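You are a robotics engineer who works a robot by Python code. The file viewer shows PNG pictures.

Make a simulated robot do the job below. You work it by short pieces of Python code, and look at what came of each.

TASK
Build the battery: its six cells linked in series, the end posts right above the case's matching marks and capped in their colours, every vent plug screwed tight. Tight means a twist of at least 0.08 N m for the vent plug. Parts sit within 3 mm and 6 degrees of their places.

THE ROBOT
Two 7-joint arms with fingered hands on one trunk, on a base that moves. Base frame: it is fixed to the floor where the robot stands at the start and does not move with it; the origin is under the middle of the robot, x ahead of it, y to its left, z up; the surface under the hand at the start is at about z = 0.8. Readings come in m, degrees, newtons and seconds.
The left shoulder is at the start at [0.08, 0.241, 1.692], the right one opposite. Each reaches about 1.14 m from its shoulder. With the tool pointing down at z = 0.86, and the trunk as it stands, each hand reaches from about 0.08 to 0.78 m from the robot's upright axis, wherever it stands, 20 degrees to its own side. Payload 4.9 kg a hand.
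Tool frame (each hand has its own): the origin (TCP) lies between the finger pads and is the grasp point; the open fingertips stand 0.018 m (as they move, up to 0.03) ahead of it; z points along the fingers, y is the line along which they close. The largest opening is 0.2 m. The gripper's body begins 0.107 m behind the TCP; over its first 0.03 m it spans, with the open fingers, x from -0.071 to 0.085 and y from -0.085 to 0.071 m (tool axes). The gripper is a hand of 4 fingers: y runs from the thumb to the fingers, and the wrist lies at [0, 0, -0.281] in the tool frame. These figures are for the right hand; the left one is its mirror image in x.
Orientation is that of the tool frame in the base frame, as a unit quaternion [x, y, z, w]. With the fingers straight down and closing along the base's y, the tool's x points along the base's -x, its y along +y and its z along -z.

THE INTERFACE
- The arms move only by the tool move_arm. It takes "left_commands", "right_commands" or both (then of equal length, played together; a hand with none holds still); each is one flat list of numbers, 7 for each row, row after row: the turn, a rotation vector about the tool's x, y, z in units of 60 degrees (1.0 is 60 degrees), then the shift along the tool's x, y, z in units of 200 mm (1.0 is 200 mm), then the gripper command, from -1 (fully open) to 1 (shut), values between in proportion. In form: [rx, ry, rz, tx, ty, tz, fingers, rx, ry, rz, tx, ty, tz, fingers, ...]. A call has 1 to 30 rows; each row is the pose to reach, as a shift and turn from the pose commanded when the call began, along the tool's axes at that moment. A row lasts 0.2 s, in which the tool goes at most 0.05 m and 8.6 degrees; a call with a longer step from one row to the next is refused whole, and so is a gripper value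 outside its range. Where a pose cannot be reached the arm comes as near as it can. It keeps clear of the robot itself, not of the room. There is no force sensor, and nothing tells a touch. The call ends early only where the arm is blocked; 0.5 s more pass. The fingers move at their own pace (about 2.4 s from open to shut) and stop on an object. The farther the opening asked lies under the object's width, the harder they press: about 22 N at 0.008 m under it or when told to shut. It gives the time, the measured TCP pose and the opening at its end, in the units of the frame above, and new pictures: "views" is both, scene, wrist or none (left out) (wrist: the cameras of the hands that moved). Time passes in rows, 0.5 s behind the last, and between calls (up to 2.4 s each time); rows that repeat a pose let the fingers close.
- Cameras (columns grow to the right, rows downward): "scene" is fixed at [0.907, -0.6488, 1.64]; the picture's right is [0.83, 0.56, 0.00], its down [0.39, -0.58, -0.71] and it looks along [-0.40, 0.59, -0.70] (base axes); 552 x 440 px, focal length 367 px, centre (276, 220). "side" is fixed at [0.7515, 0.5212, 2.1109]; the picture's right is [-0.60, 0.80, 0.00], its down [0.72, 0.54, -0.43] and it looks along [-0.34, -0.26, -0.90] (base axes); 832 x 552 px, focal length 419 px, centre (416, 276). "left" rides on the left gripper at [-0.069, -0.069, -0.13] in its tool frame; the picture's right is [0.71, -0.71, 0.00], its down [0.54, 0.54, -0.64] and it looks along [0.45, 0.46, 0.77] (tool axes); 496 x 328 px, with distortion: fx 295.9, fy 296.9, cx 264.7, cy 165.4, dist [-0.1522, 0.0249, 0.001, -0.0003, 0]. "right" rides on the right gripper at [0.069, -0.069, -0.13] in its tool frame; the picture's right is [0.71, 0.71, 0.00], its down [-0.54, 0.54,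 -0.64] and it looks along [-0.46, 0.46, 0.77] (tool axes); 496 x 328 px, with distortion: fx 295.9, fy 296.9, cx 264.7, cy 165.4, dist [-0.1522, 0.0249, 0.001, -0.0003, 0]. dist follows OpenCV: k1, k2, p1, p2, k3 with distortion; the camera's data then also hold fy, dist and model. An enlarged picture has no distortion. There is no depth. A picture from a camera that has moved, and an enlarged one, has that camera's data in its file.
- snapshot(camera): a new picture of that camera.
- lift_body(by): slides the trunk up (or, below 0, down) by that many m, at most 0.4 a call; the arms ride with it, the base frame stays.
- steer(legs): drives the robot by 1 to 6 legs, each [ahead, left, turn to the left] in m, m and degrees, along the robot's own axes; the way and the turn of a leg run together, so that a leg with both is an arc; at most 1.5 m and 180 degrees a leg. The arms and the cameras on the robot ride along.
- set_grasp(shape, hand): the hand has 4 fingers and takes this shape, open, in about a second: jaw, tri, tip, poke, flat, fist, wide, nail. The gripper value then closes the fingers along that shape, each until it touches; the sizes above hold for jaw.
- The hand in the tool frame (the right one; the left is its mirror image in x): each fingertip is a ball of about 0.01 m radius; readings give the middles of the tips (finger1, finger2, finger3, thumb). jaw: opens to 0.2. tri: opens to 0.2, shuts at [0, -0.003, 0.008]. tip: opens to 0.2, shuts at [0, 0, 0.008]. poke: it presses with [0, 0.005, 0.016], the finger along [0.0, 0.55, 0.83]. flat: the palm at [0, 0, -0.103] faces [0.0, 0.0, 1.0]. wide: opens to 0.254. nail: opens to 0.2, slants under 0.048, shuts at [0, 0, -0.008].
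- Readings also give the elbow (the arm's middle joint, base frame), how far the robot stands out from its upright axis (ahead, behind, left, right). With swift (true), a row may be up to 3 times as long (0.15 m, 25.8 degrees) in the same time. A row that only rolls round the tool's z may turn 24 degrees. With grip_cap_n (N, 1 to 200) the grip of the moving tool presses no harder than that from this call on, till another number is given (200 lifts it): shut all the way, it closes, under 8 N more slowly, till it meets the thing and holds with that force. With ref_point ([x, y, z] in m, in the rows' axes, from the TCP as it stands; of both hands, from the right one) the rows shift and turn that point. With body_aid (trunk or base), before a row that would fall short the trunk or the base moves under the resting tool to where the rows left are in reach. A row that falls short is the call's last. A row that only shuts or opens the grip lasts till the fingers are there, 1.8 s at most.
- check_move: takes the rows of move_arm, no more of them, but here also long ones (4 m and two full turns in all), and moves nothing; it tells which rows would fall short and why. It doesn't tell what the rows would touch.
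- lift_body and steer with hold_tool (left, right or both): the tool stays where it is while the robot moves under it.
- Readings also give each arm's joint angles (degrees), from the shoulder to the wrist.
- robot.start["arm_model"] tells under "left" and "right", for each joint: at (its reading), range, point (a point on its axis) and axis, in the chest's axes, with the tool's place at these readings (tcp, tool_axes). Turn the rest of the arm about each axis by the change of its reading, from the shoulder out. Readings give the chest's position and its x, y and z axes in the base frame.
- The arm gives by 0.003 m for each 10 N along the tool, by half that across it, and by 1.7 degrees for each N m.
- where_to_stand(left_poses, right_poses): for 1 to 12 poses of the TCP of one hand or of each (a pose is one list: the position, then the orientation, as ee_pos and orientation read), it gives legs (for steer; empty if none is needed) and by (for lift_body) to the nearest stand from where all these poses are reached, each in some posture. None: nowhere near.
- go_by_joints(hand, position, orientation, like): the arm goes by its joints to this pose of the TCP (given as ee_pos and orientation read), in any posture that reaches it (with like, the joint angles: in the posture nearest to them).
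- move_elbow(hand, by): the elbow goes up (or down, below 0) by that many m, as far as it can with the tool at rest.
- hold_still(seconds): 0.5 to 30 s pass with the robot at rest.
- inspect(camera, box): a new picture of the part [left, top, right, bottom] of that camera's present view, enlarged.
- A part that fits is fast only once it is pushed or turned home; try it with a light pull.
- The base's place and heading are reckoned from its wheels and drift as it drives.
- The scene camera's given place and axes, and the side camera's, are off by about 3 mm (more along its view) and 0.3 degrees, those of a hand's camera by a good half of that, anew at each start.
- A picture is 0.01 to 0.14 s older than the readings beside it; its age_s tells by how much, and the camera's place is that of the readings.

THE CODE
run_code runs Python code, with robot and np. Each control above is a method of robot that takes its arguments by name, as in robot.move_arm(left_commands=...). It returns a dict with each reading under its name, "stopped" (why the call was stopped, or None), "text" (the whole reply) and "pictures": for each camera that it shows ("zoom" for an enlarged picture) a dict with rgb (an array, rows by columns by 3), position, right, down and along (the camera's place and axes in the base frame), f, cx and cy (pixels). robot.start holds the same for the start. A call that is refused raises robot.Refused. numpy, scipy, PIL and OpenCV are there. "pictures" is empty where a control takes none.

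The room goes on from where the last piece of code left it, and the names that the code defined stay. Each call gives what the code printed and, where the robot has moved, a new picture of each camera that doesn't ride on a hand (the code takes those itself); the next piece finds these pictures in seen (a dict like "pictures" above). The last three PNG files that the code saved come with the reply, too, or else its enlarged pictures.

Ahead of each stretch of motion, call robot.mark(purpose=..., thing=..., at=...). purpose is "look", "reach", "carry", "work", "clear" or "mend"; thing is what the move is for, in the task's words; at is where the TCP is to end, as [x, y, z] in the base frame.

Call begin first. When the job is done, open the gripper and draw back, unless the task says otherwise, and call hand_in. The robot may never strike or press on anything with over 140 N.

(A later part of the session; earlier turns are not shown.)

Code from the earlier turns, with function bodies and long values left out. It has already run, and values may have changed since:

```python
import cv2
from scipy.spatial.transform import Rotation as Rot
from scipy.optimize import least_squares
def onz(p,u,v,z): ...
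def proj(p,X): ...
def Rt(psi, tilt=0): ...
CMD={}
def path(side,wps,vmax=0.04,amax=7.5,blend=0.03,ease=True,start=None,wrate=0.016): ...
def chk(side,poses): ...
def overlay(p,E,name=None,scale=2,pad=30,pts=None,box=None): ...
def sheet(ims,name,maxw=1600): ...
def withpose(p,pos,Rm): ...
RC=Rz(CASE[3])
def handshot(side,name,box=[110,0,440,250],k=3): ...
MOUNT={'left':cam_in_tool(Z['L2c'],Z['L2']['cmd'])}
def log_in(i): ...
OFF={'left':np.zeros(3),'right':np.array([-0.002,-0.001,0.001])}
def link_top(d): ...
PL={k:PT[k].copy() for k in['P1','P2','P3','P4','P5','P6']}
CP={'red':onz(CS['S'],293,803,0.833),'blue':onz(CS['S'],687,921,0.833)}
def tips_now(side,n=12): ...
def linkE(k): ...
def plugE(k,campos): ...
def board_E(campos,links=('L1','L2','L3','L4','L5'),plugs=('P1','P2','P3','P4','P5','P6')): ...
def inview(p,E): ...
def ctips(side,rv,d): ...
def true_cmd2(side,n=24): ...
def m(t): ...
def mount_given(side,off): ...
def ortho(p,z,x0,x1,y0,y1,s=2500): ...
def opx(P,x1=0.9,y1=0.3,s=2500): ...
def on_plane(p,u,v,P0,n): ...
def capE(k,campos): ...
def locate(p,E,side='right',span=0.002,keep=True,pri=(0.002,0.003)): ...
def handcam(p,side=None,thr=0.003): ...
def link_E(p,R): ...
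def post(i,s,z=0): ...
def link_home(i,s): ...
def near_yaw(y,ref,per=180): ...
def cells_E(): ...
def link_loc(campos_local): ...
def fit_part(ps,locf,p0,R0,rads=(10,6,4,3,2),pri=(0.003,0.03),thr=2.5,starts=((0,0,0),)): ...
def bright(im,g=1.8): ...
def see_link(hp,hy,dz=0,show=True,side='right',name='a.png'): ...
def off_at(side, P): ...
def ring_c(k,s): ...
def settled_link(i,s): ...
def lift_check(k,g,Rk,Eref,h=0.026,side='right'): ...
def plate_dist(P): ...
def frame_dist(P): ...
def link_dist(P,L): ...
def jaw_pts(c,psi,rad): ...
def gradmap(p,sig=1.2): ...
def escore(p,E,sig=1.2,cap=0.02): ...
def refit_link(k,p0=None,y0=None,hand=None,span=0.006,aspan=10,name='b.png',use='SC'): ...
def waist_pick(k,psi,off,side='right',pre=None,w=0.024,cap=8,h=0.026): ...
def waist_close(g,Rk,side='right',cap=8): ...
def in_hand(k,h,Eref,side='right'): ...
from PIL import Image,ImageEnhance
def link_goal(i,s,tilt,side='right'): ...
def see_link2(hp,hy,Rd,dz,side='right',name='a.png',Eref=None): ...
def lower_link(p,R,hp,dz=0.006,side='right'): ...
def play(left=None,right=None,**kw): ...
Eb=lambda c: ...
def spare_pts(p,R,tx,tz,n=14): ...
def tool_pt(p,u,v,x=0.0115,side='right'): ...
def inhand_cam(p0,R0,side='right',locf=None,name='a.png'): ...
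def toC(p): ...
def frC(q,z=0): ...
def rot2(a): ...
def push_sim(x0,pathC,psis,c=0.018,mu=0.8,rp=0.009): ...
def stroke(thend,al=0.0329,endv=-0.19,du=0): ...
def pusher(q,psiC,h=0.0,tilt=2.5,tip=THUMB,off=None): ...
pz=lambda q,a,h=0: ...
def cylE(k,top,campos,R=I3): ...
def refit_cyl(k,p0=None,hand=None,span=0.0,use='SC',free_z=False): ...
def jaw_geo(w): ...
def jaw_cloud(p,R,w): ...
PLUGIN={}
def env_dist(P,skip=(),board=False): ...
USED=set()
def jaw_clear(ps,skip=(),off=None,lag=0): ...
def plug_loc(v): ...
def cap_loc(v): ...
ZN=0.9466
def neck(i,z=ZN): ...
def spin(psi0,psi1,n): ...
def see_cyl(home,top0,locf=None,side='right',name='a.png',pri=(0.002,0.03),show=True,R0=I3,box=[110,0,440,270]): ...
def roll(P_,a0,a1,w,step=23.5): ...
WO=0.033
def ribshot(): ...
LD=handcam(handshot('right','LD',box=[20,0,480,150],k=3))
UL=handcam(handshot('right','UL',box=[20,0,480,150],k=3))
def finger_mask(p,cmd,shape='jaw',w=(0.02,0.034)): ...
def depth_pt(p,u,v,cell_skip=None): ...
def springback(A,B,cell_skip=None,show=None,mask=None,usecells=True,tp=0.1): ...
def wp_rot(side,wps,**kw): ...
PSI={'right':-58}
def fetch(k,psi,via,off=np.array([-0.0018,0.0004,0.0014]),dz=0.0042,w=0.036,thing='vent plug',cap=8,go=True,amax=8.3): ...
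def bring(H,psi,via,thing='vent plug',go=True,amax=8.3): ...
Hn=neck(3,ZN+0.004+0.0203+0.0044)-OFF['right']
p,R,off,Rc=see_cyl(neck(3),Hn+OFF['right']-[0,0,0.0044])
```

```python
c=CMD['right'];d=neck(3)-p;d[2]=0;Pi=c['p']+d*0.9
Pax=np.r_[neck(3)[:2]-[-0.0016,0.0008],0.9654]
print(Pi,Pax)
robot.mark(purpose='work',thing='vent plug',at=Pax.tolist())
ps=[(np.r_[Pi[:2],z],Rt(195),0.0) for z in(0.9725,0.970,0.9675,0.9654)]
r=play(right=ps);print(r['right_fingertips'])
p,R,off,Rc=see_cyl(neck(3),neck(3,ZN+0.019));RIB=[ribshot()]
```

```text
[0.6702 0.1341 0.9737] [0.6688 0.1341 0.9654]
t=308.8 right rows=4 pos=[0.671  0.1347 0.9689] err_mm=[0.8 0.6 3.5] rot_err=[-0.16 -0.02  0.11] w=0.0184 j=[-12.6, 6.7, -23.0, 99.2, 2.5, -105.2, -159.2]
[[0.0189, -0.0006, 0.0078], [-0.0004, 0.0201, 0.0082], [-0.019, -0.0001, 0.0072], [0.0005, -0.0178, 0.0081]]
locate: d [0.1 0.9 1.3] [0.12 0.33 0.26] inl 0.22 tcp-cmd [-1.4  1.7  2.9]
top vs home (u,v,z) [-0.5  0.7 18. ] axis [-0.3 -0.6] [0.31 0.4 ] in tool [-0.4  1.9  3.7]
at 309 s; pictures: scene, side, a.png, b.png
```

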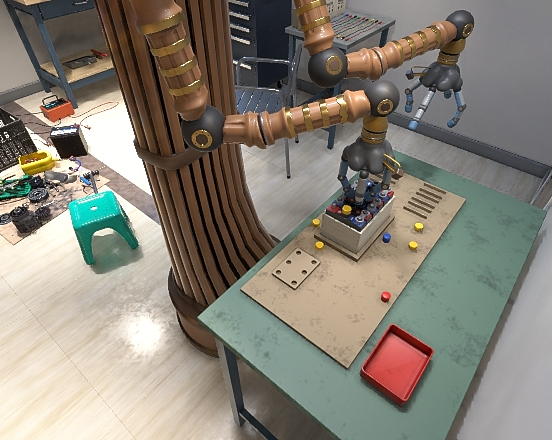

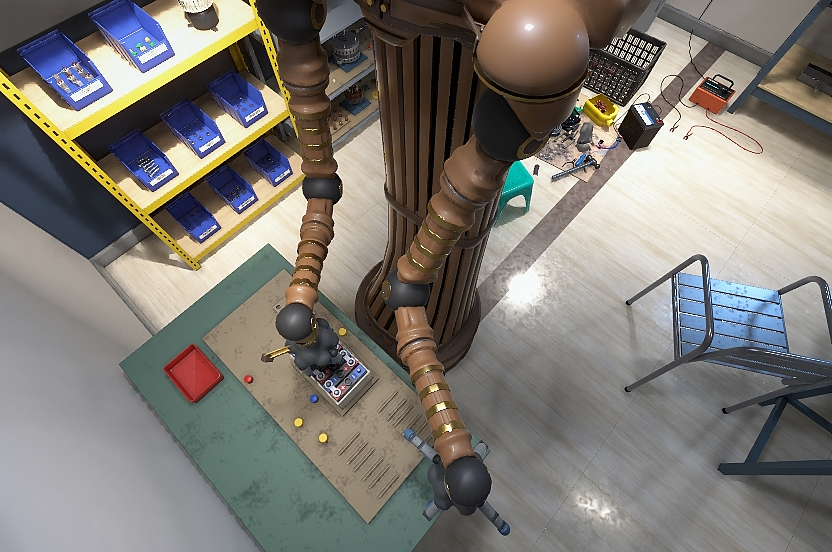

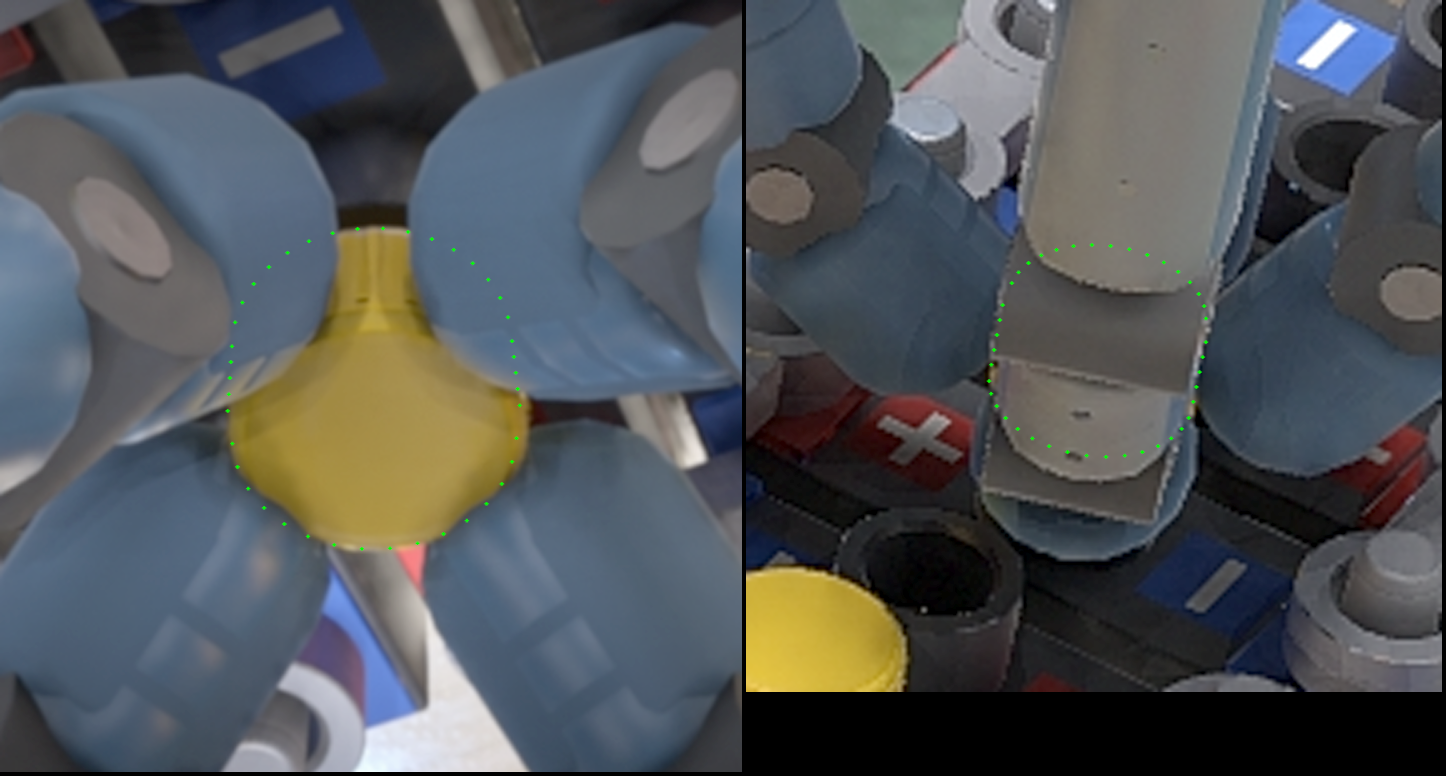

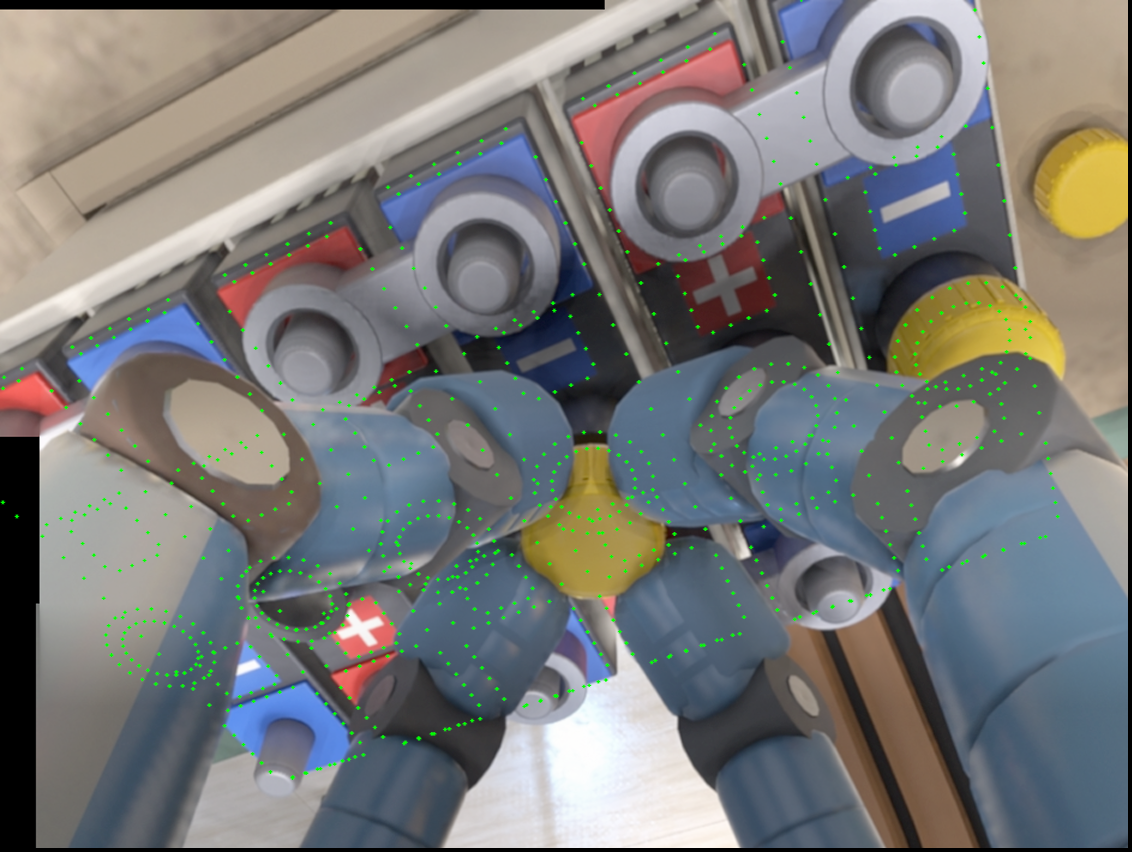

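```python
A0=np.r_[Pi[:2],0.9654];Pax=Pax+[0,-0.0003,0]
ps=[(A0+(Pax-A0)*t,Rt(a),0.0) for t,a in((0.0,189),(0.3,181),(0.6,173),(1,165))]+roll(Pax,165,-132,0.0)[0:]
print(chk('right',ps).split('\n')[0])
r=play(right=ps);print(r['right_fingertips']);RIB.append(ribshot())
p,R,off,Rc=see_cyl(neck(3),neck(3,ZN+0.016));sheet(RIB,'b.png')
```

```text
every row is in reach
t=313.1 right rows=18 pos=[0.6696 0.1341 0.9666] err_mm=[0.8 0.3 1.2] rot_err=[ 0.08  0.21 -0.31] w=0.0186 j=[-30.4, 6.0, -3.3, 99.2, 0.5, -105.0, 166.0]
[[0.0189, -0.0006, 0.0078], [0.0004, 0.02, 0.0075], [-0.019, -0.0001, 0.0072], [0.0005, -0.0178, 0.0081]]
locate: d [-0.6 -0.3  0.7] [ 0.2  -0.11  0.12] inl 0.22 tcp-cmd [-2.1  0.5  2.3]
top vs home (u,v,z) [-0.2 -1.2 16.6] axis [0.6 0.6] [0.29 0.48] in tool [0.5 0.3 4.5]
at 313 s; pictures: scene, side, a.png, b.png
```

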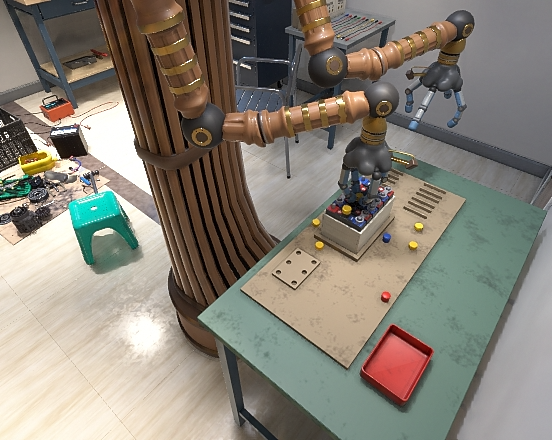

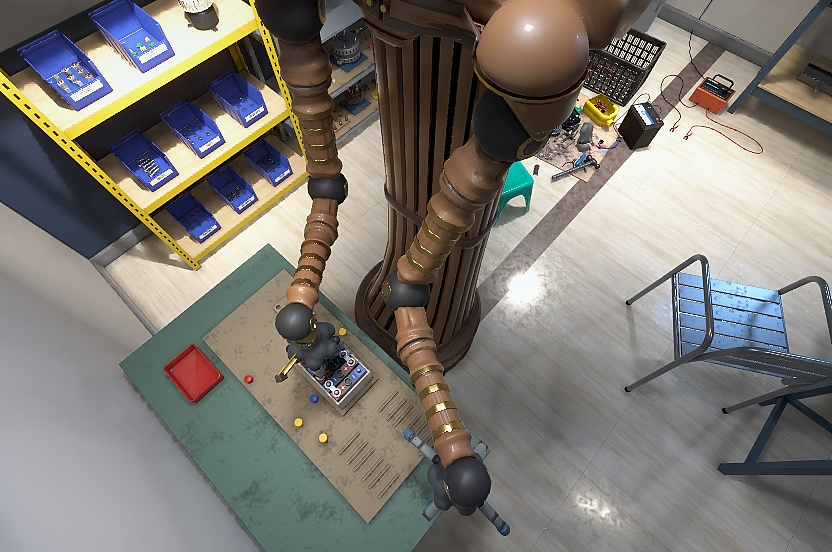

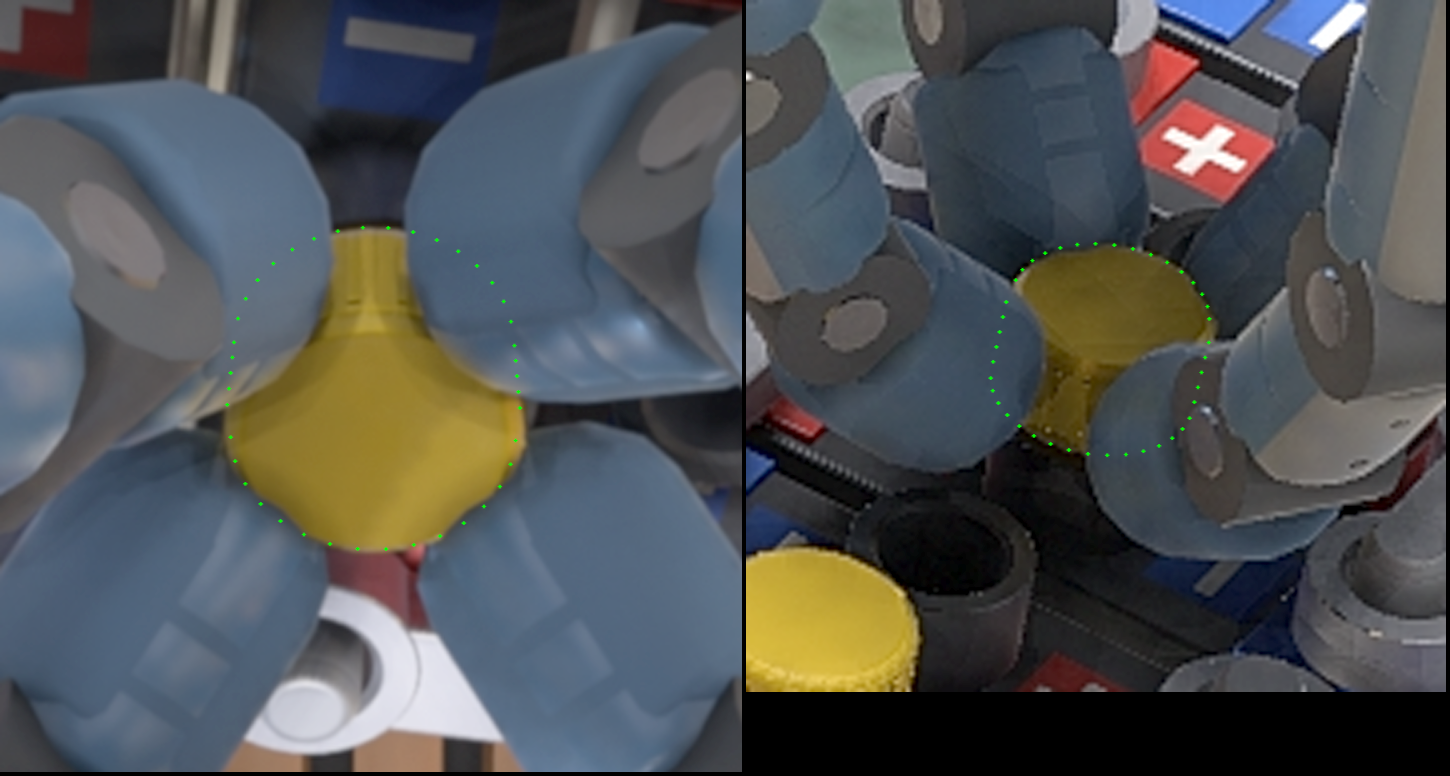

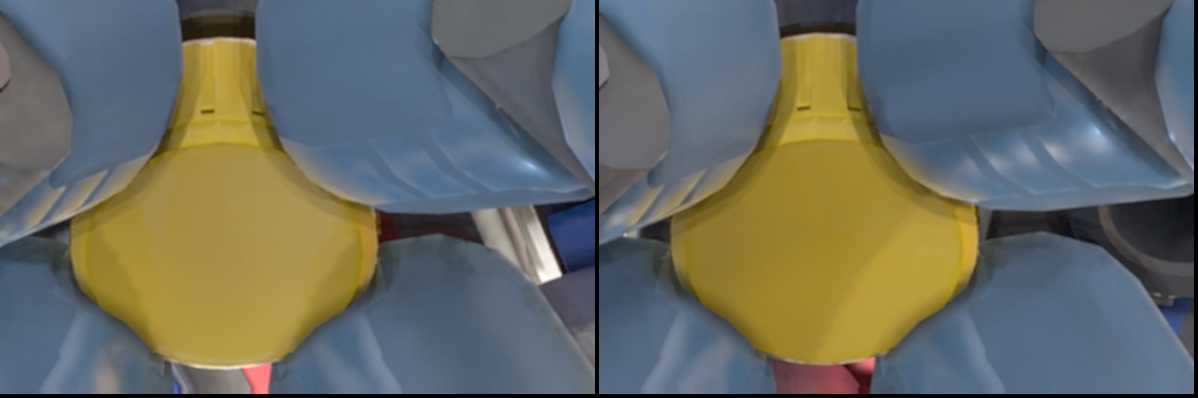

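```python
def stroke2(Pax,a_end,a_start,zg=0.9675):
    c=CMD['right'];Pg=np.r_[Pax[:2],zg];Pp=Pg-[0,0,0.003]
    robot.mark(purpose='work',thing='vent plug',at=Pp.tolist())
    ps=[(c['p'],c['R'],WO),(Pg,Rt(a_end+7),WO)]+roll(Pg,a_end+7,a_start,WO)+[(Pg,Rt(a_start),0.0)]
    r=play(right=ps,grip_cap_n=6);print(r['right_fingertips']);rb=[ribshot()]
    r=play(right=[(Pp,Rt(a_start-6),0.0)]+roll(Pp,a_start-6,a_end,0.0));print(r['right_fingertips']);rb.append(ribshot())
    return rb
def stroke3(Pax,a_end,a0=35,a1=-58,zg=0.9648):
    c=CMD['right'];Pg=np.r_[Pax[:2],zg];Pp=Pg-[0,0,0.0008]
    ps=[(c['p'],c['R'],WO),(Pg,Rt(a_end+7),WO)]+roll(Pg,a_end+7,a0,WO)+[(Pg,Rt(a0),0.0)]
    r=play(right=ps,grip_cap_n=6);print(r['right_fingertips']);rb=[ribshot()]
    r=play(right=[(Pp,Rt(a0-6),0.0)]+roll(Pp,a0-6,a1,0.0,step=20));print(r['right_fingertips']);rb.append(ribshot())
    PSI['right']=a1
    return rb
RIB=stroke2(Pax,-132,195)
p,R,off,Rc=see_cyl(neck(3),neck(3,ZN+0.0136),show=False)
RIB+=stroke3(Pax,-132)
print(np.round(tips_now('right')*1000,1))
p,R,off,Rc=see_cyl(neck(3),neck(3,ZN+0.0132));sheet(RIB,'b.png',1300)
```

```text
t=319.0 right rows=18 pos=[0.6679 0.1351 0.968 ] err_mm=[-0.9  1.3  0.5] rot_err=[-0.09  0.07  0.11] w=0.0201 j=[-10.7, 6.6, -25.1, 99.4, 2.9, -105.3, -158.9]
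[[0.0189, -0.0006, 0.0078], [-0.0001, 0.0185, 0.0071], [-0.0202, 0.0001, 0.0077], [0.0003, -0.0201, 0.0076]]
t=322.9 right rows=16 pos=[0.6693 0.1354 0.9645] err_mm=[0.5 1.6 0. ] rot_err=[ 0.08  0.21 -0.35] w=0.0199 j=[-29.2, 6.0, -4.6, 99.1, 0.6, -105.0, 166.2]
[[0.0185, -0.0006, 0.0082], [-0.0001, 0.0185, 0.0071], [-0.0199, -0.001, 0.0076], [0.0003, -0.0201, 0.0076]]
locate: d [-0.8 -0.3  0.1] [0.14 0.14 0.18] inl 0.23 tcp-cmd [-2.3  0.5  1.7]
top vs home (u,v,z) [ 0.6 -0.2 13.8] axis [-0.7 -0.3] [0.17 0.52] in tool [ 0.7 -1.1  5.8]
t=327.4 right rows=11 pos=[0.6692 0.1355 0.9649] err_mm=[0.4 1.7 0.1] rot_err=[-0.2   0.36 -0.03] w=0.0195 j=[-19.6, 6.3, -15.2, 99.0, 1.7, -105.2, 0.2]
[[0.0189, -0.0005, 0.0095], [-0.0005, 0.0195, 0.009], [-0.0188, -0.0003, 0.0082], [0.0002, -0.0191, 0.0082]]
t=329.3 right rows=7 pos=[0.6697 0.1353 0.9644] err_mm=[0.9 1.5 0.4] rot_err=[0.13 0.39 0.16] w=0.0192 j=[-24.7, 6.2, -9.5, 98.9, 1.2, -104.9, 92.0]
[[0.0177, -0.0029, 0.0083], [0.0026, 0.0191, 0.0087], [-0.0199, 0.0028, 0.0081], [0.0002, -0.0191, 0.0082]]
[[ 17.8  -3.2   7.7]
 [  2.8  18.6   7.7]
 [-20.3   2.9   7.7]
 [  0.  -19.    7.7]]
locate: d [-1.1 -0.6 -0. ] [-0.04  0.1   0.2 ] inl 0.35 tcp-cmd [-2.6  0.2  1.6]
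top vs home (u,v,z) [-0.1 -1.1 13.3] axis [-0.2  0.7] [0.29 0.55] in tool [0.5 0.6 5.7]
at 329 s; pictures: scene, side, a.png, b.png
```

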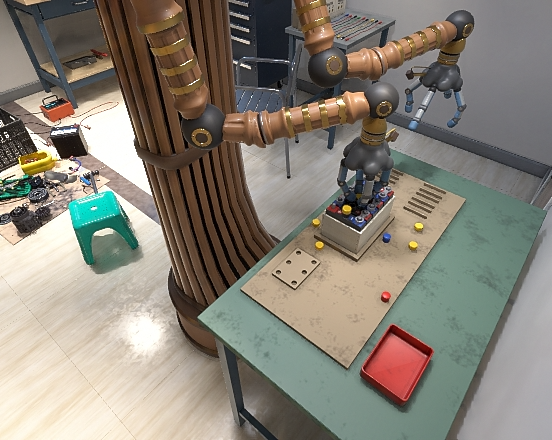

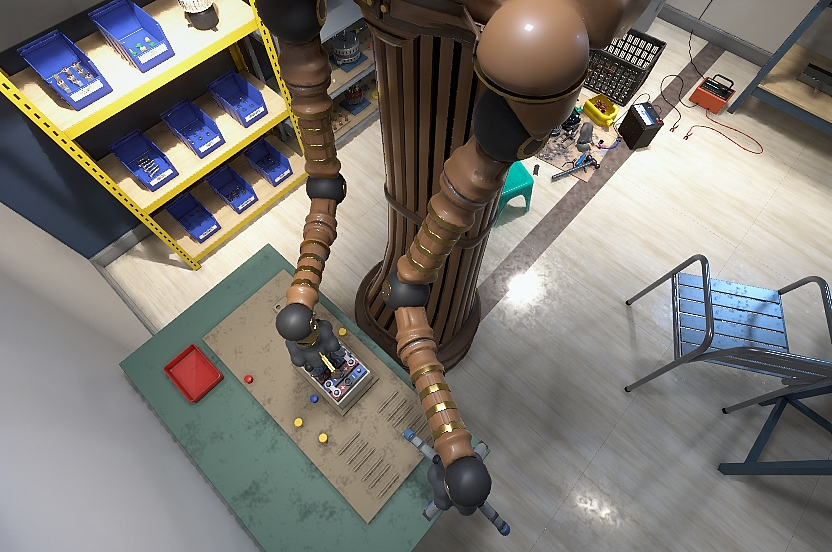

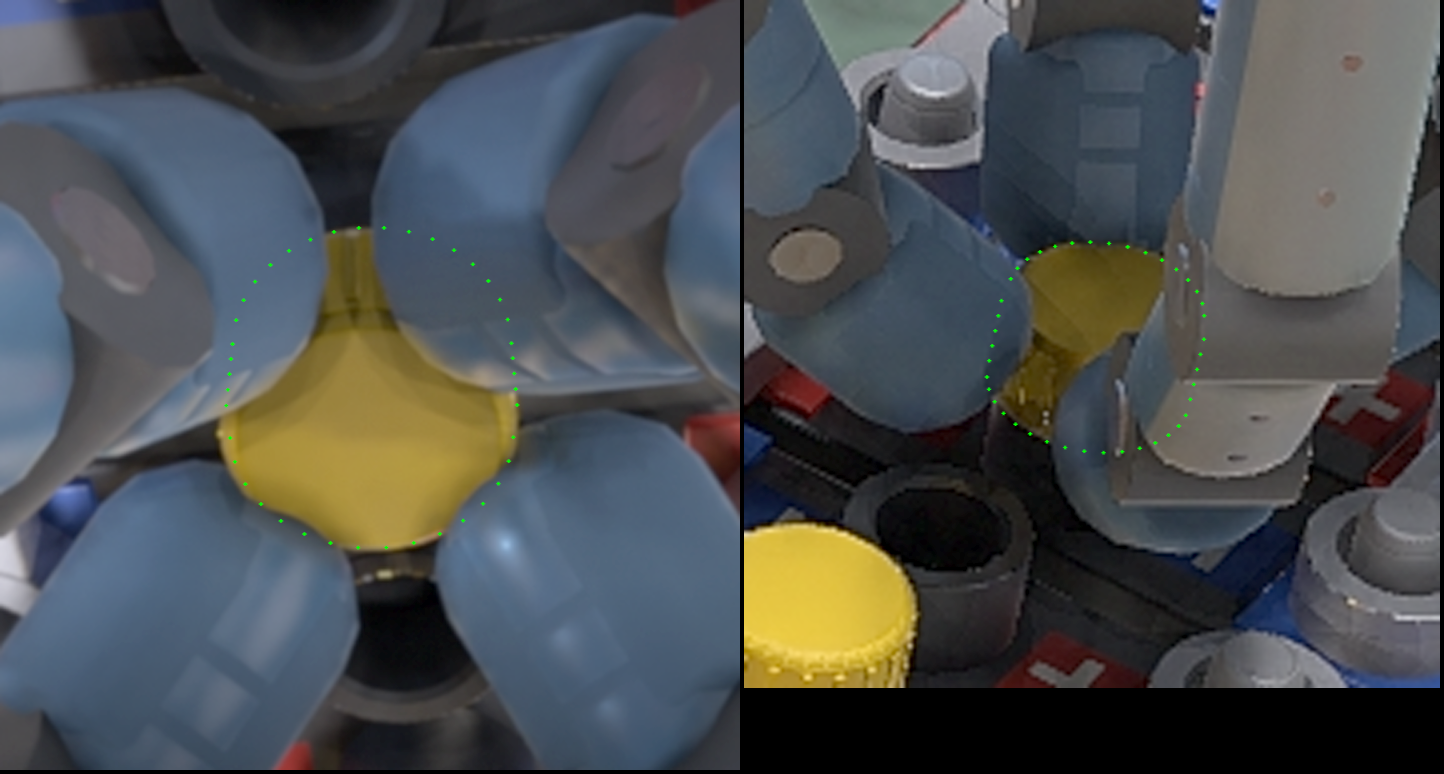

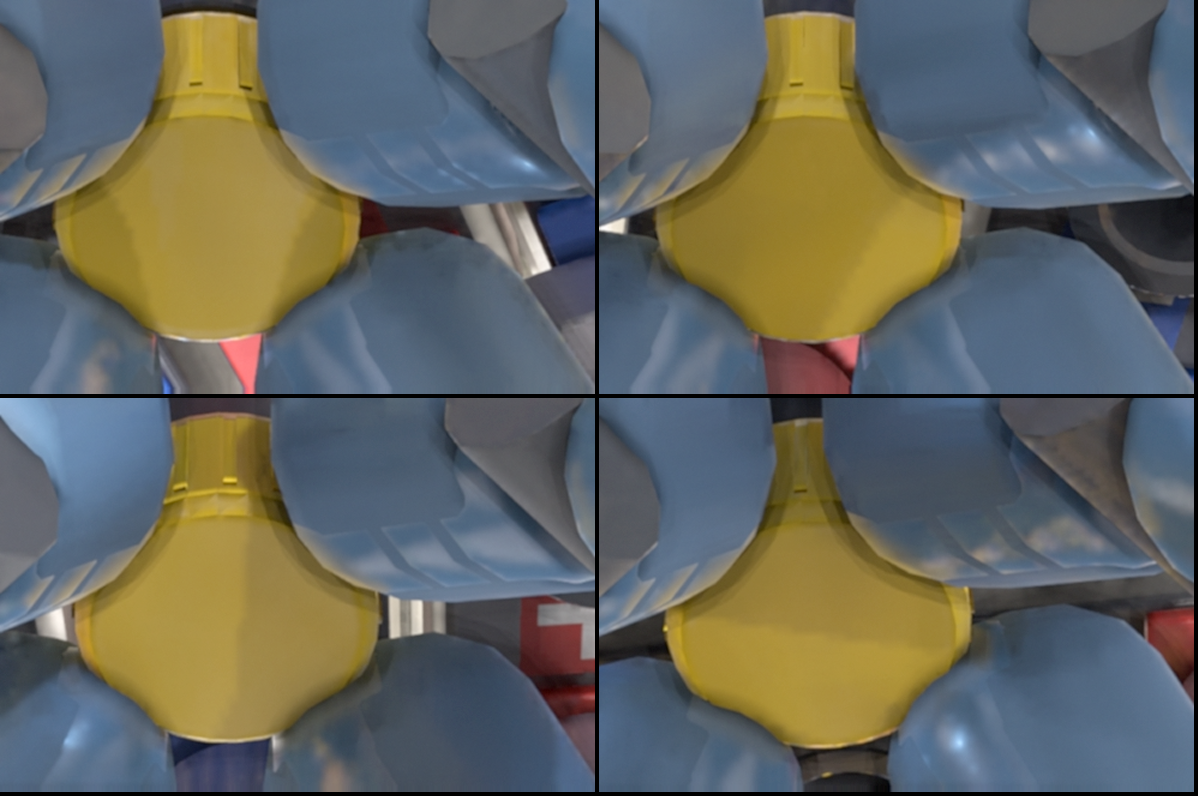

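```python
def release_measure(i,w=WO):
    LD=handcam(handshot('right','LD',box=[20,0,480,150],k=3));c=CMD['right']
    robot.mark(purpose='clear',thing='vent plug',at=(c['p']+[0,0,0.03]).tolist())
    r=play(right=[(c['p'],c['R'],w)])
    UL=handcam(handshot('right','UL',box=[20,0,480,150],k=3))
    x=springback(LD,UL,i,'c.png');x2=springback(LD,UL,i,None,usecells=False);PLUGIN[i]=ZN+0.013
    return x,x2
x,x2=release_measure(3)
assert -x[5]/1.7>0.13
g=fetch('P3',110,lambda c,g:[(c['p']+[0,0,0.035],-55,WO),(np.array([0.80,0.16,0.995]),50,0.036),(g+[0,0,0.07],105,0.036)],off=np.array([-0.0024,0.0003,0.0016]))
Hn=neck(5,ZN+0.004+0.0203+0.0044)-OFF['right']
bring(Hn,203,lambda c,H:[(c['p']+[-0.002,0.0,0.06],122,0.0),(np.array([0.80,0.175,0.997]),160,0.0),(H+[0.02,-0.004,0.022],200,0.0)])
p,R,off,Rc=see_cyl(neck(5),Hn+OFF['right']-[0,0,0.0044])
```

```text
t=330.4 right rows=1 pos=[0.6702 0.1347 0.964 ] err_mm=[1.4 0.9 0. ] rot_err=[0.08 0.14 0.05] w=0.0323 j=[-24.7, 6.1, -9.5, 99.0, 1.2, -105.0, 92.2]
n 209 117 inl 123 97 shift mm [ 0.17 -0.6   0.29] rot deg [-0.027 -0.01  -0.025] +- 0.008 => twist Nm 0.015 push N -1.0
n 0 117 inl 0 98 shift mm [ 0.16 -0.57  0.15] rot deg [-0.037 -0.031 -0.034] +- 0.016 => twist Nm 0.02 push N -0.5
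Traceback (most recent call last):
  File "code165", line 10, in <module>
    assert -x[5]/1.7>0.13
           ^^^^^^^^^^^^^^
AssertionError
at 330 s; pictures: scene, side, c.png
```

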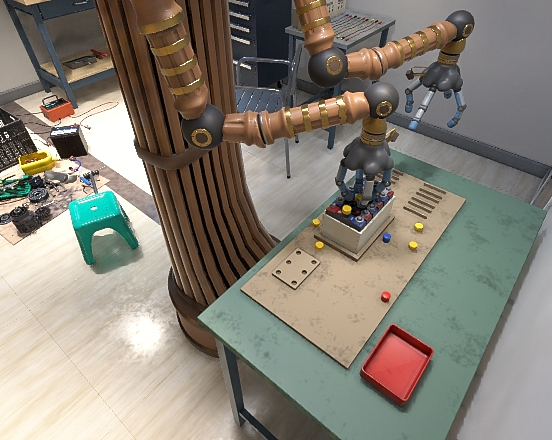

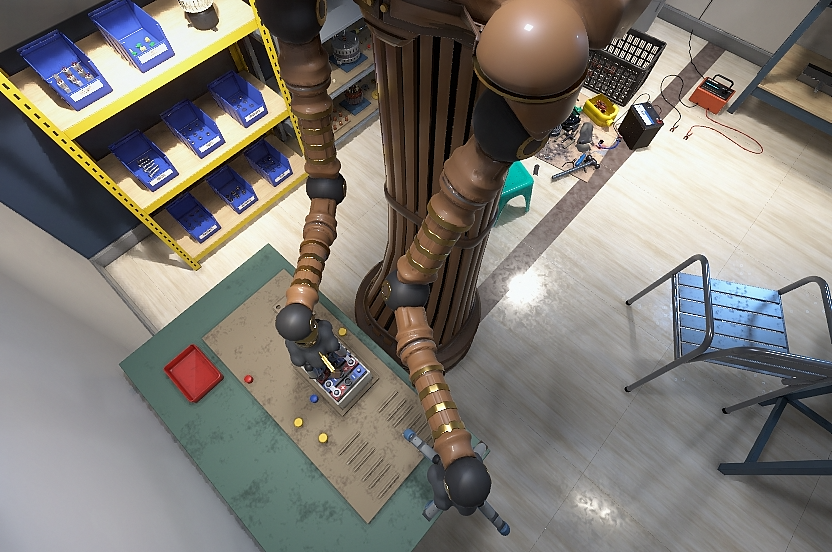

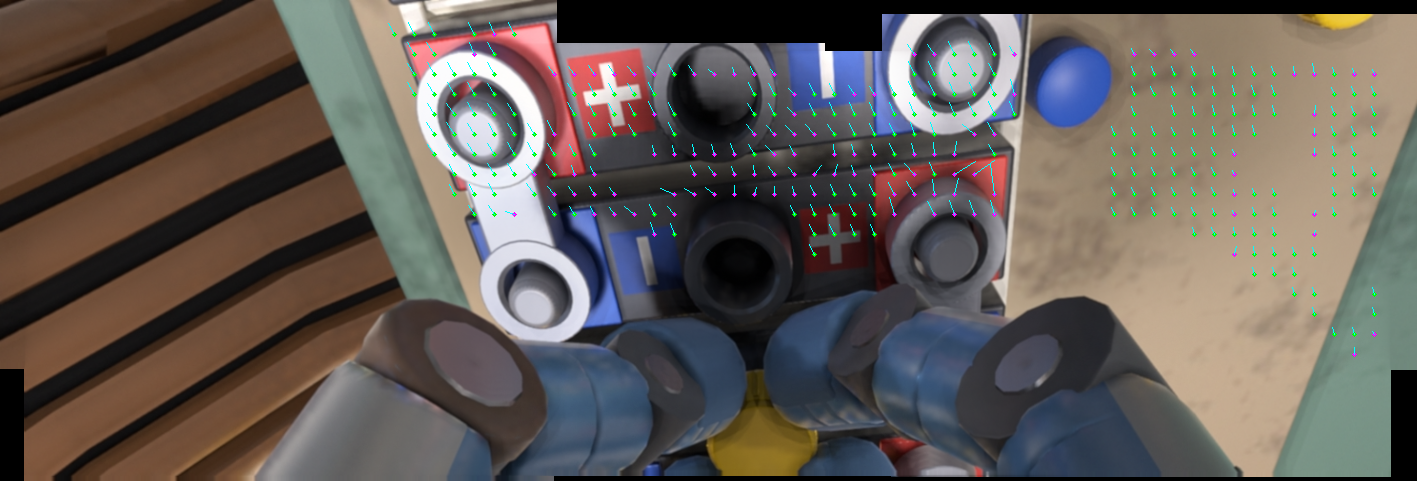

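```python
def ribshot():
    p=handshot('right','rib',box=[235,108,295,160],k=6);return bright(cv2.resize(np.asarray(p['rgb']).astype(np.uint8),None,fx=1.2,fy=1.2,interpolation=cv2.INTER_CUBIC),1.3)
c=CMD['right'];Pp=c['p'];RIB=[ribshot()]
robot.mark(purpose='work',thing='vent plug',at=Pp.tolist())
r=play(right=[(Pp,Rt(-58),0.0)],grip_cap_n=14);print(r['right_fingertips'])
r=play(right=[(Pp,Rt(a),0.0) for a in(-67,-79,-91,-98)]);print(r['right_fingertips']);PSI['right']=-98
print(np.round(tips_now('right')*1000,1));RIB.append(ribshot())
LD1=handcam(handshot('right','LD',box=[20,0,480,150],k=3))
x,x2=release_measure(3);RIB.append(ribshot());sheet(RIB,'b.png',1900)
```

```text
t=331.5 right rows=1 pos=[0.6701 0.1352 0.9635] err_mm=[ 1.3  1.4 -0.5] rot_err=[0.05 0.25 0.16] w=0.0179 j=[-24.7, 6.1, -9.5, 98.9, 1.2, -104.9, 92.2]
[[0.0189, -0.0003, 0.008], [0.001, 0.02, 0.0089], [-0.0189, -0.0002, 0.0075], [0.0001, -0.0192, 0.0081]]
t=332.8 right rows=4 pos=[0.6681 0.1351 0.9639] err_mm=[-0.7  1.3 -0.1] rot_err=[0.01 0.11 0.66] w=0.0178 j=[-26.9, 6.0, -7.2, 99.0, 0.8, -104.8, 131.4]
[[0.0175, -0.0065, 0.0067], [0.0066, 0.0176, 0.0077], [-0.0173, 0.0061, 0.0074], [0.0001, -0.0173, 0.0074]]
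[[ 17.7  -6.2   6.7]
 [  6.7  18.    7.7]
 [-17.3   5.8   6.7]
 [ -0.3 -18.    7.7]]
t=334.3 right rows=1 pos=[0.6695 0.1336 0.9645] err_mm=[ 0.7 -0.2  0.5] rot_err=[ 0.02  0.23 -0.15] w=0.0344 j=[-26.9, 6.0, -7.1, 99.1, 0.8, -105.0, 132.2]
n 204 146 inl 65 111 shift mm [ 0.47 -1.28  0.88] rot deg [-0.041  0.001 -0.827] +- 0.007 => twist Nm 0.487 push N -2.9
n 0 146 inl 0 112 shift mm [ 0.58 -1.42  0.83] rot deg [-0.019  0.026 -0.836] +- 0.01 => twist Nm 0.492 push N -2.8
at 334 s; pictures: scene, side, c.png, b.png
```

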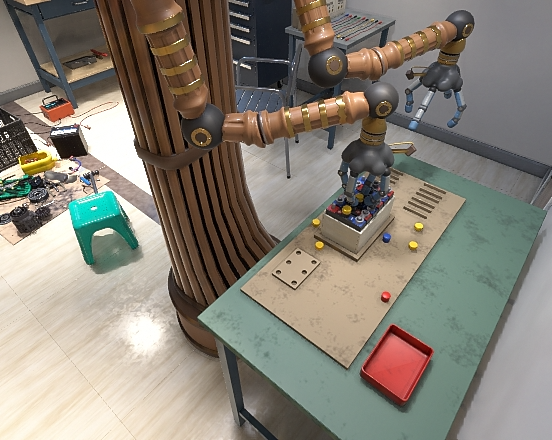

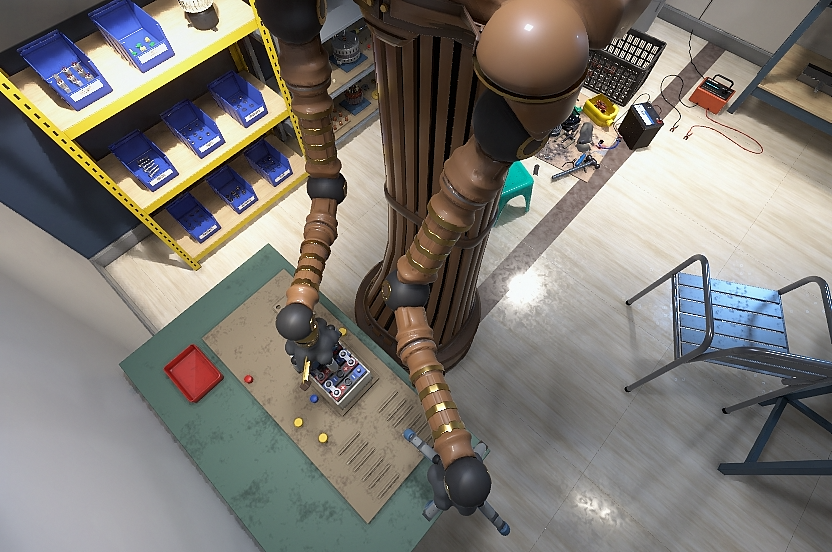

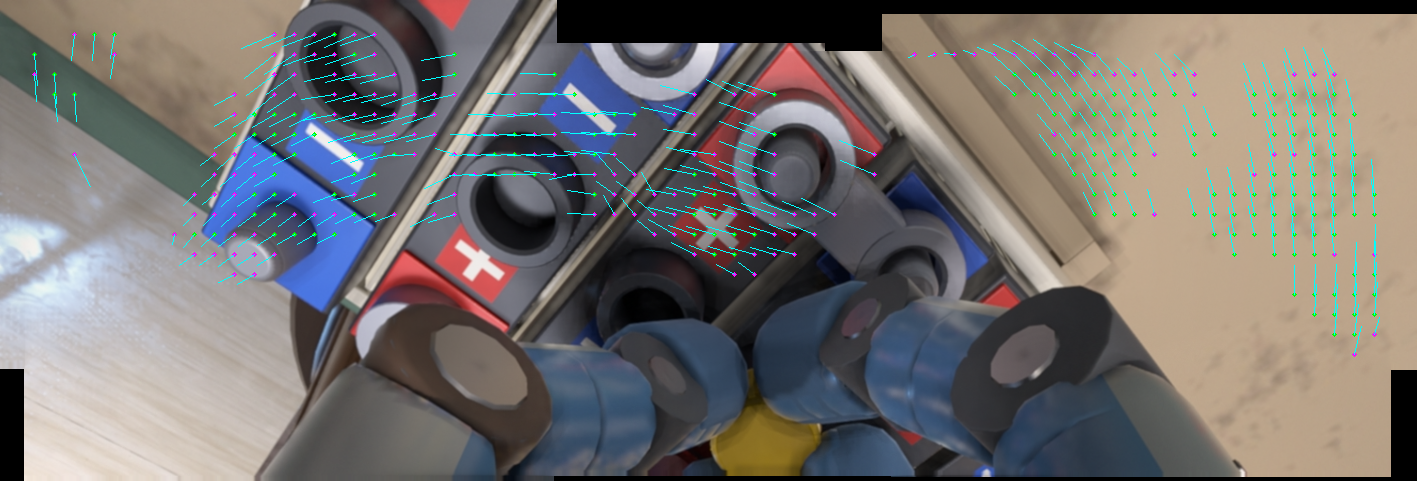

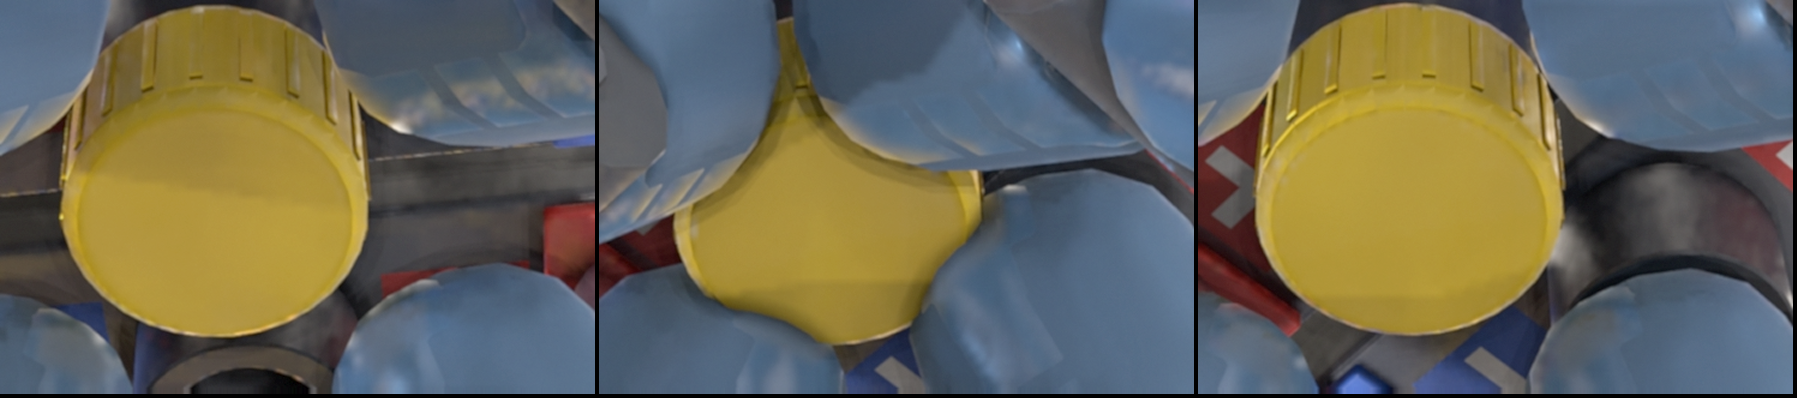

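```python
g=fetch('P3',90,lambda c,g:[(c['p']+[0,0,0.035],-94,WO),(np.array([0.80,0.16,0.995]),25,0.036),(g+[0,0,0.07],85,0.036)],off=np.array([-0.0024,0.0003,0.0016]))
Hn=neck(5,ZN+0.004+0.0203+0.0044)-OFF['right']
bring(Hn,203,lambda c,H:[(c['p']+[-0.002,0.0,0.06],105,0.0),(np.array([0.80,0.175,0.997]),150,0.0),(H+[0.02,-0.004,0.022],198,0.0)])
p,R,off,Rc=see_cyl(neck(5),Hn+OFF['right']-[0,0,0.0044])
```

```text
29 [ 9 24 23 22 22 22 25 30 30 30 30 32 36 41 47 54 58 58 54 51 49 47 46 47 37 31 25 19 16] every row is in reach
t=341.8 right rows=30 pos=[0.8471 0.1682 0.8392] err_mm=[-0.6  1.2 -0. ] rot_err=[ 0.23  0.11 -0.23] w=0.0192 j=[-14.6, 35.2, -31.3, 41.9, 18.2, -73.5, -54.3]
[[0.0188, -0.0006, 0.0074], [0.0012, 0.0193, 0.0083], [-0.0192, 0.0002, 0.0087], [0.0004, -0.0189, 0.0082]]
16 [27 45 52 54 57 57 56 59 50 38 31 29 29 28 22 12] every row is in reach
t=345.5 right rows=16 pos=[0.6747 0.1991 0.9742] err_mm=[-0.3 -0.2  0.5] rot_err=[-0.45  0.16  0.1 ] w=0.0193 j=[10.0, 21.1, -63.9, 93.0, 19.1, -102.2, -146.8]
[[0.0188, -0.0006, 0.0074], [0.0003, 0.0196, 0.0079], [-0.0192, 0.0002, 0.0087], [0.0004, -0.0189, 0.0082]]
locate: d [-2.   0.6  0.7] [-0.11 -0.    0.1 ] inl 0.27 tcp-cmd [-3.5  1.4  2.3]
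top vs home (u,v,z) [ 1.  -1.2 27.5] axis [-0.  -0.6] [0.21 0.48] in tool [ 2.9 -1.9  2. ]
at 345 s; pictures: scene, side, a.png, b.png
```

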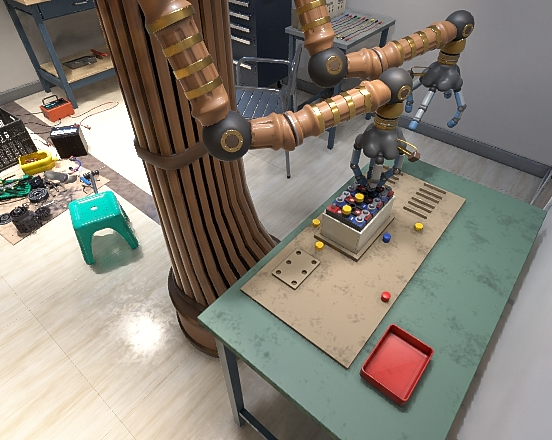

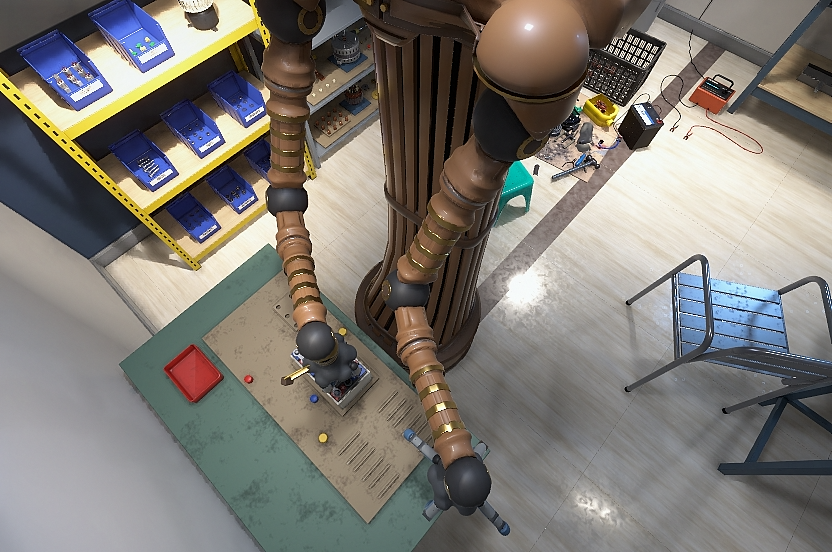

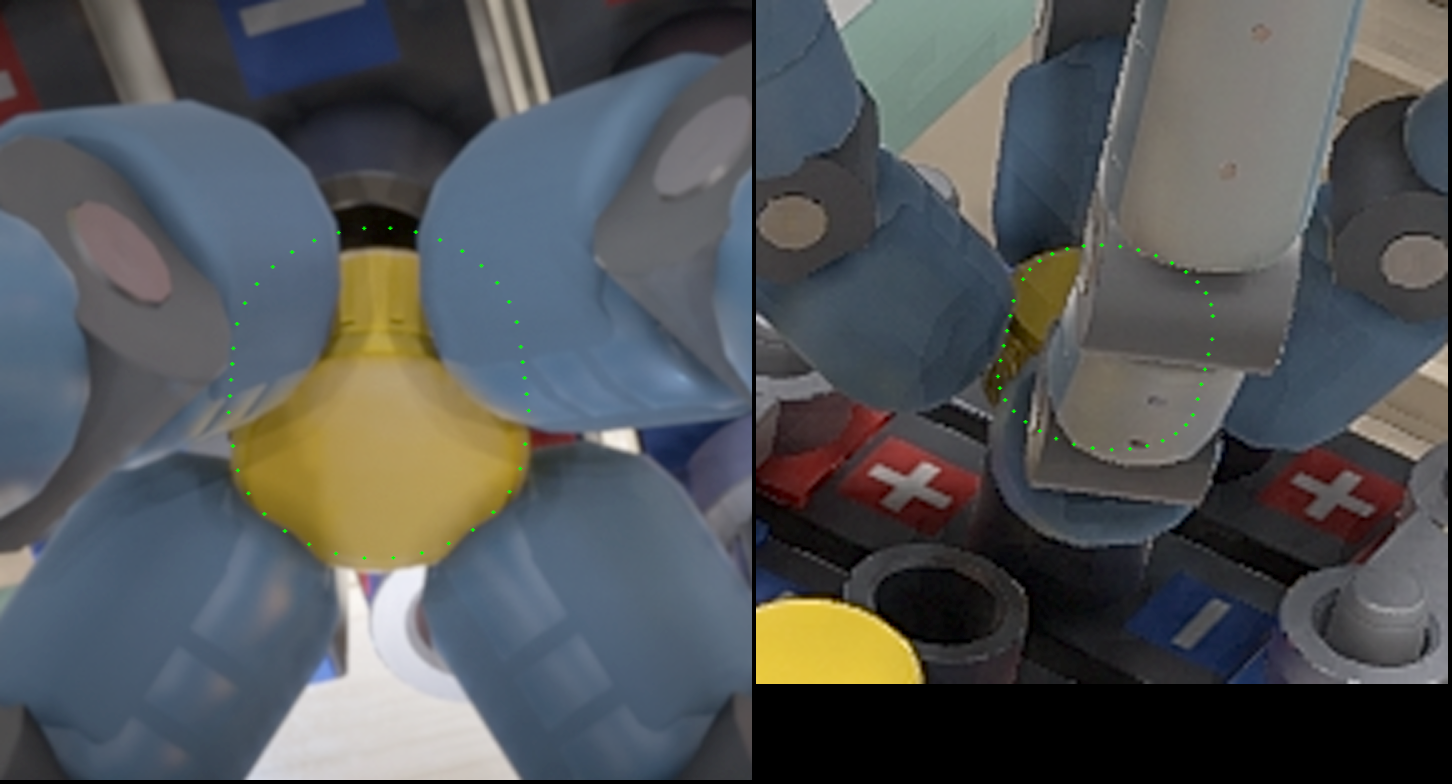

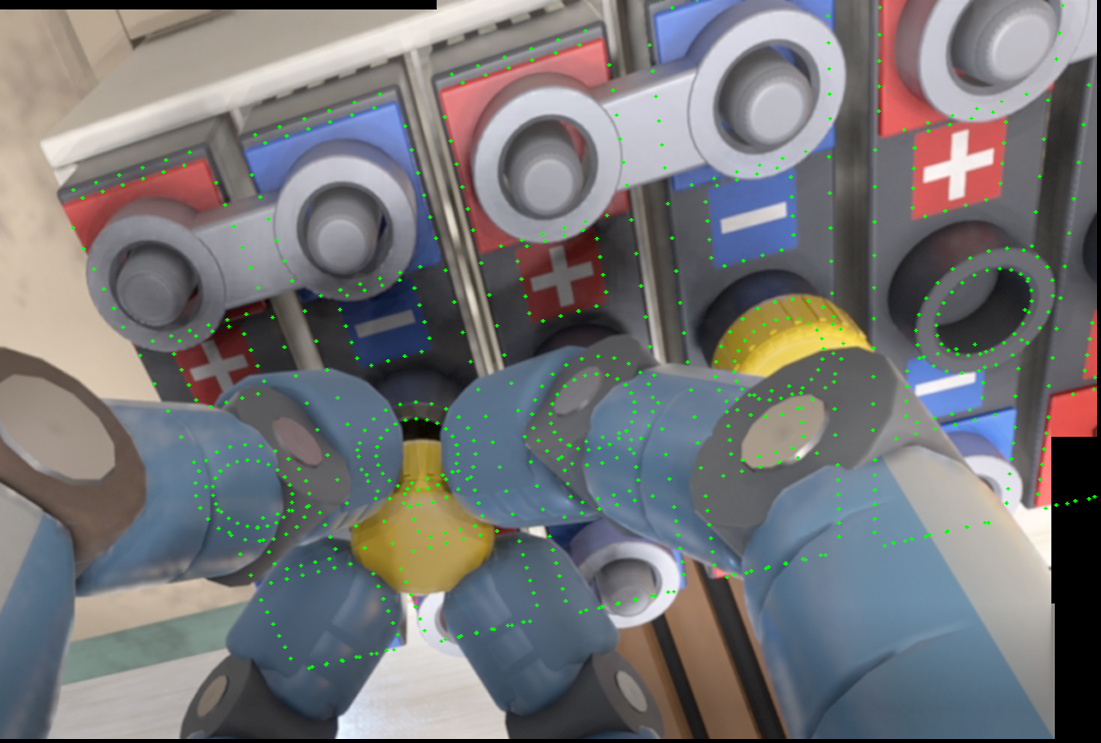

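```python
def yellow(p):
    hsv=cv2.cvtColor(np.asarray(p['rgb']).astype(np.uint8),cv2.COLOR_RGB2HSV).astype(int)
    return ((hsv[...,0]>=17)&(hsv[...,0]<=33)&(hsv[...,1]>120)&(hsv[...,2]>40)).astype(np.uint8)
def plug_in_tool(p,zt=0.0042,side='right',maskf=yellow,r_=0.0119,h_=0.0132,rt=0.0015):
    a,b=MOUNT[side];cam=withpose(p,a,b.as_matrix());m=maskf(p)
    n,lab,stt,cen=cv2.connectedComponentsWithStats(m);u0=proj(cam,np.array([[0,0,zt]]))[0].astype(int);k=lab[u0[1],u0[0]]
    x0,y0,w_,h=stt[k,:4];obs=np.array([x0-0.5,x0+w_-0.5,y0-0.5,y0+h-0.5])
    th=np.linspace(0,2*np.pi,120);ring=lambda rr,z:np.c_[rr*np.cos(th),rr*np.sin(th),np.full(120,z)]
    M=np.r_[ring(r_-rt,zt),ring(r_-rt*0.3,zt+rt*0.3),ring(r_,zt+rt),ring(r_,zt+h_)]
    def f(x):
        u=proj(cam,M+[x[0],x[1],0]);return np.array([u[:,0].min(),u[:,0].max(),u[:,1].min(),u[:,1].max()])-obs
    s=least_squares(f,[0,0],x_scale=0.001);print('plug in tool',np.round(s.x*1000,1),'res',np.round(s.fun,1));return np.r_[s.x,zt]
def hover_fix(home,zt=0.0042,side='right',**kw):
    Rr=handcam(handshot(side,'Rx',box=[70,0,460,250]),thr=0.004)
    Rc,off,E=locate(Rr,cells_E(),side=side,keep=False);q=plug_in_tool(Rr,zt,side,**kw);c=CMD[side]
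    p=c['p']+off+c['R'].apply(q);print('top vs home',np.round(RC.inv().apply(p-home)*1000,1))
    sheet([bright(overlay(Rc,E,scale=1.1,pad=40),1.4)],'b.png')
    return p,off,q
p,off,q=hover_fix(neck(5))
```

```text
locate: d [-1.7  0.8  0.5] [-0.17  0.1   0.1 ] inl 0.28 tcp-cmd [-3.2  1.6  2.1]
plug in tool [0.6 0.1] res [ 1.3 -1.3 -0.6  0.5]
top vs home [-1.6  0.  25. ]
at 345 s; pictures: b.png
```

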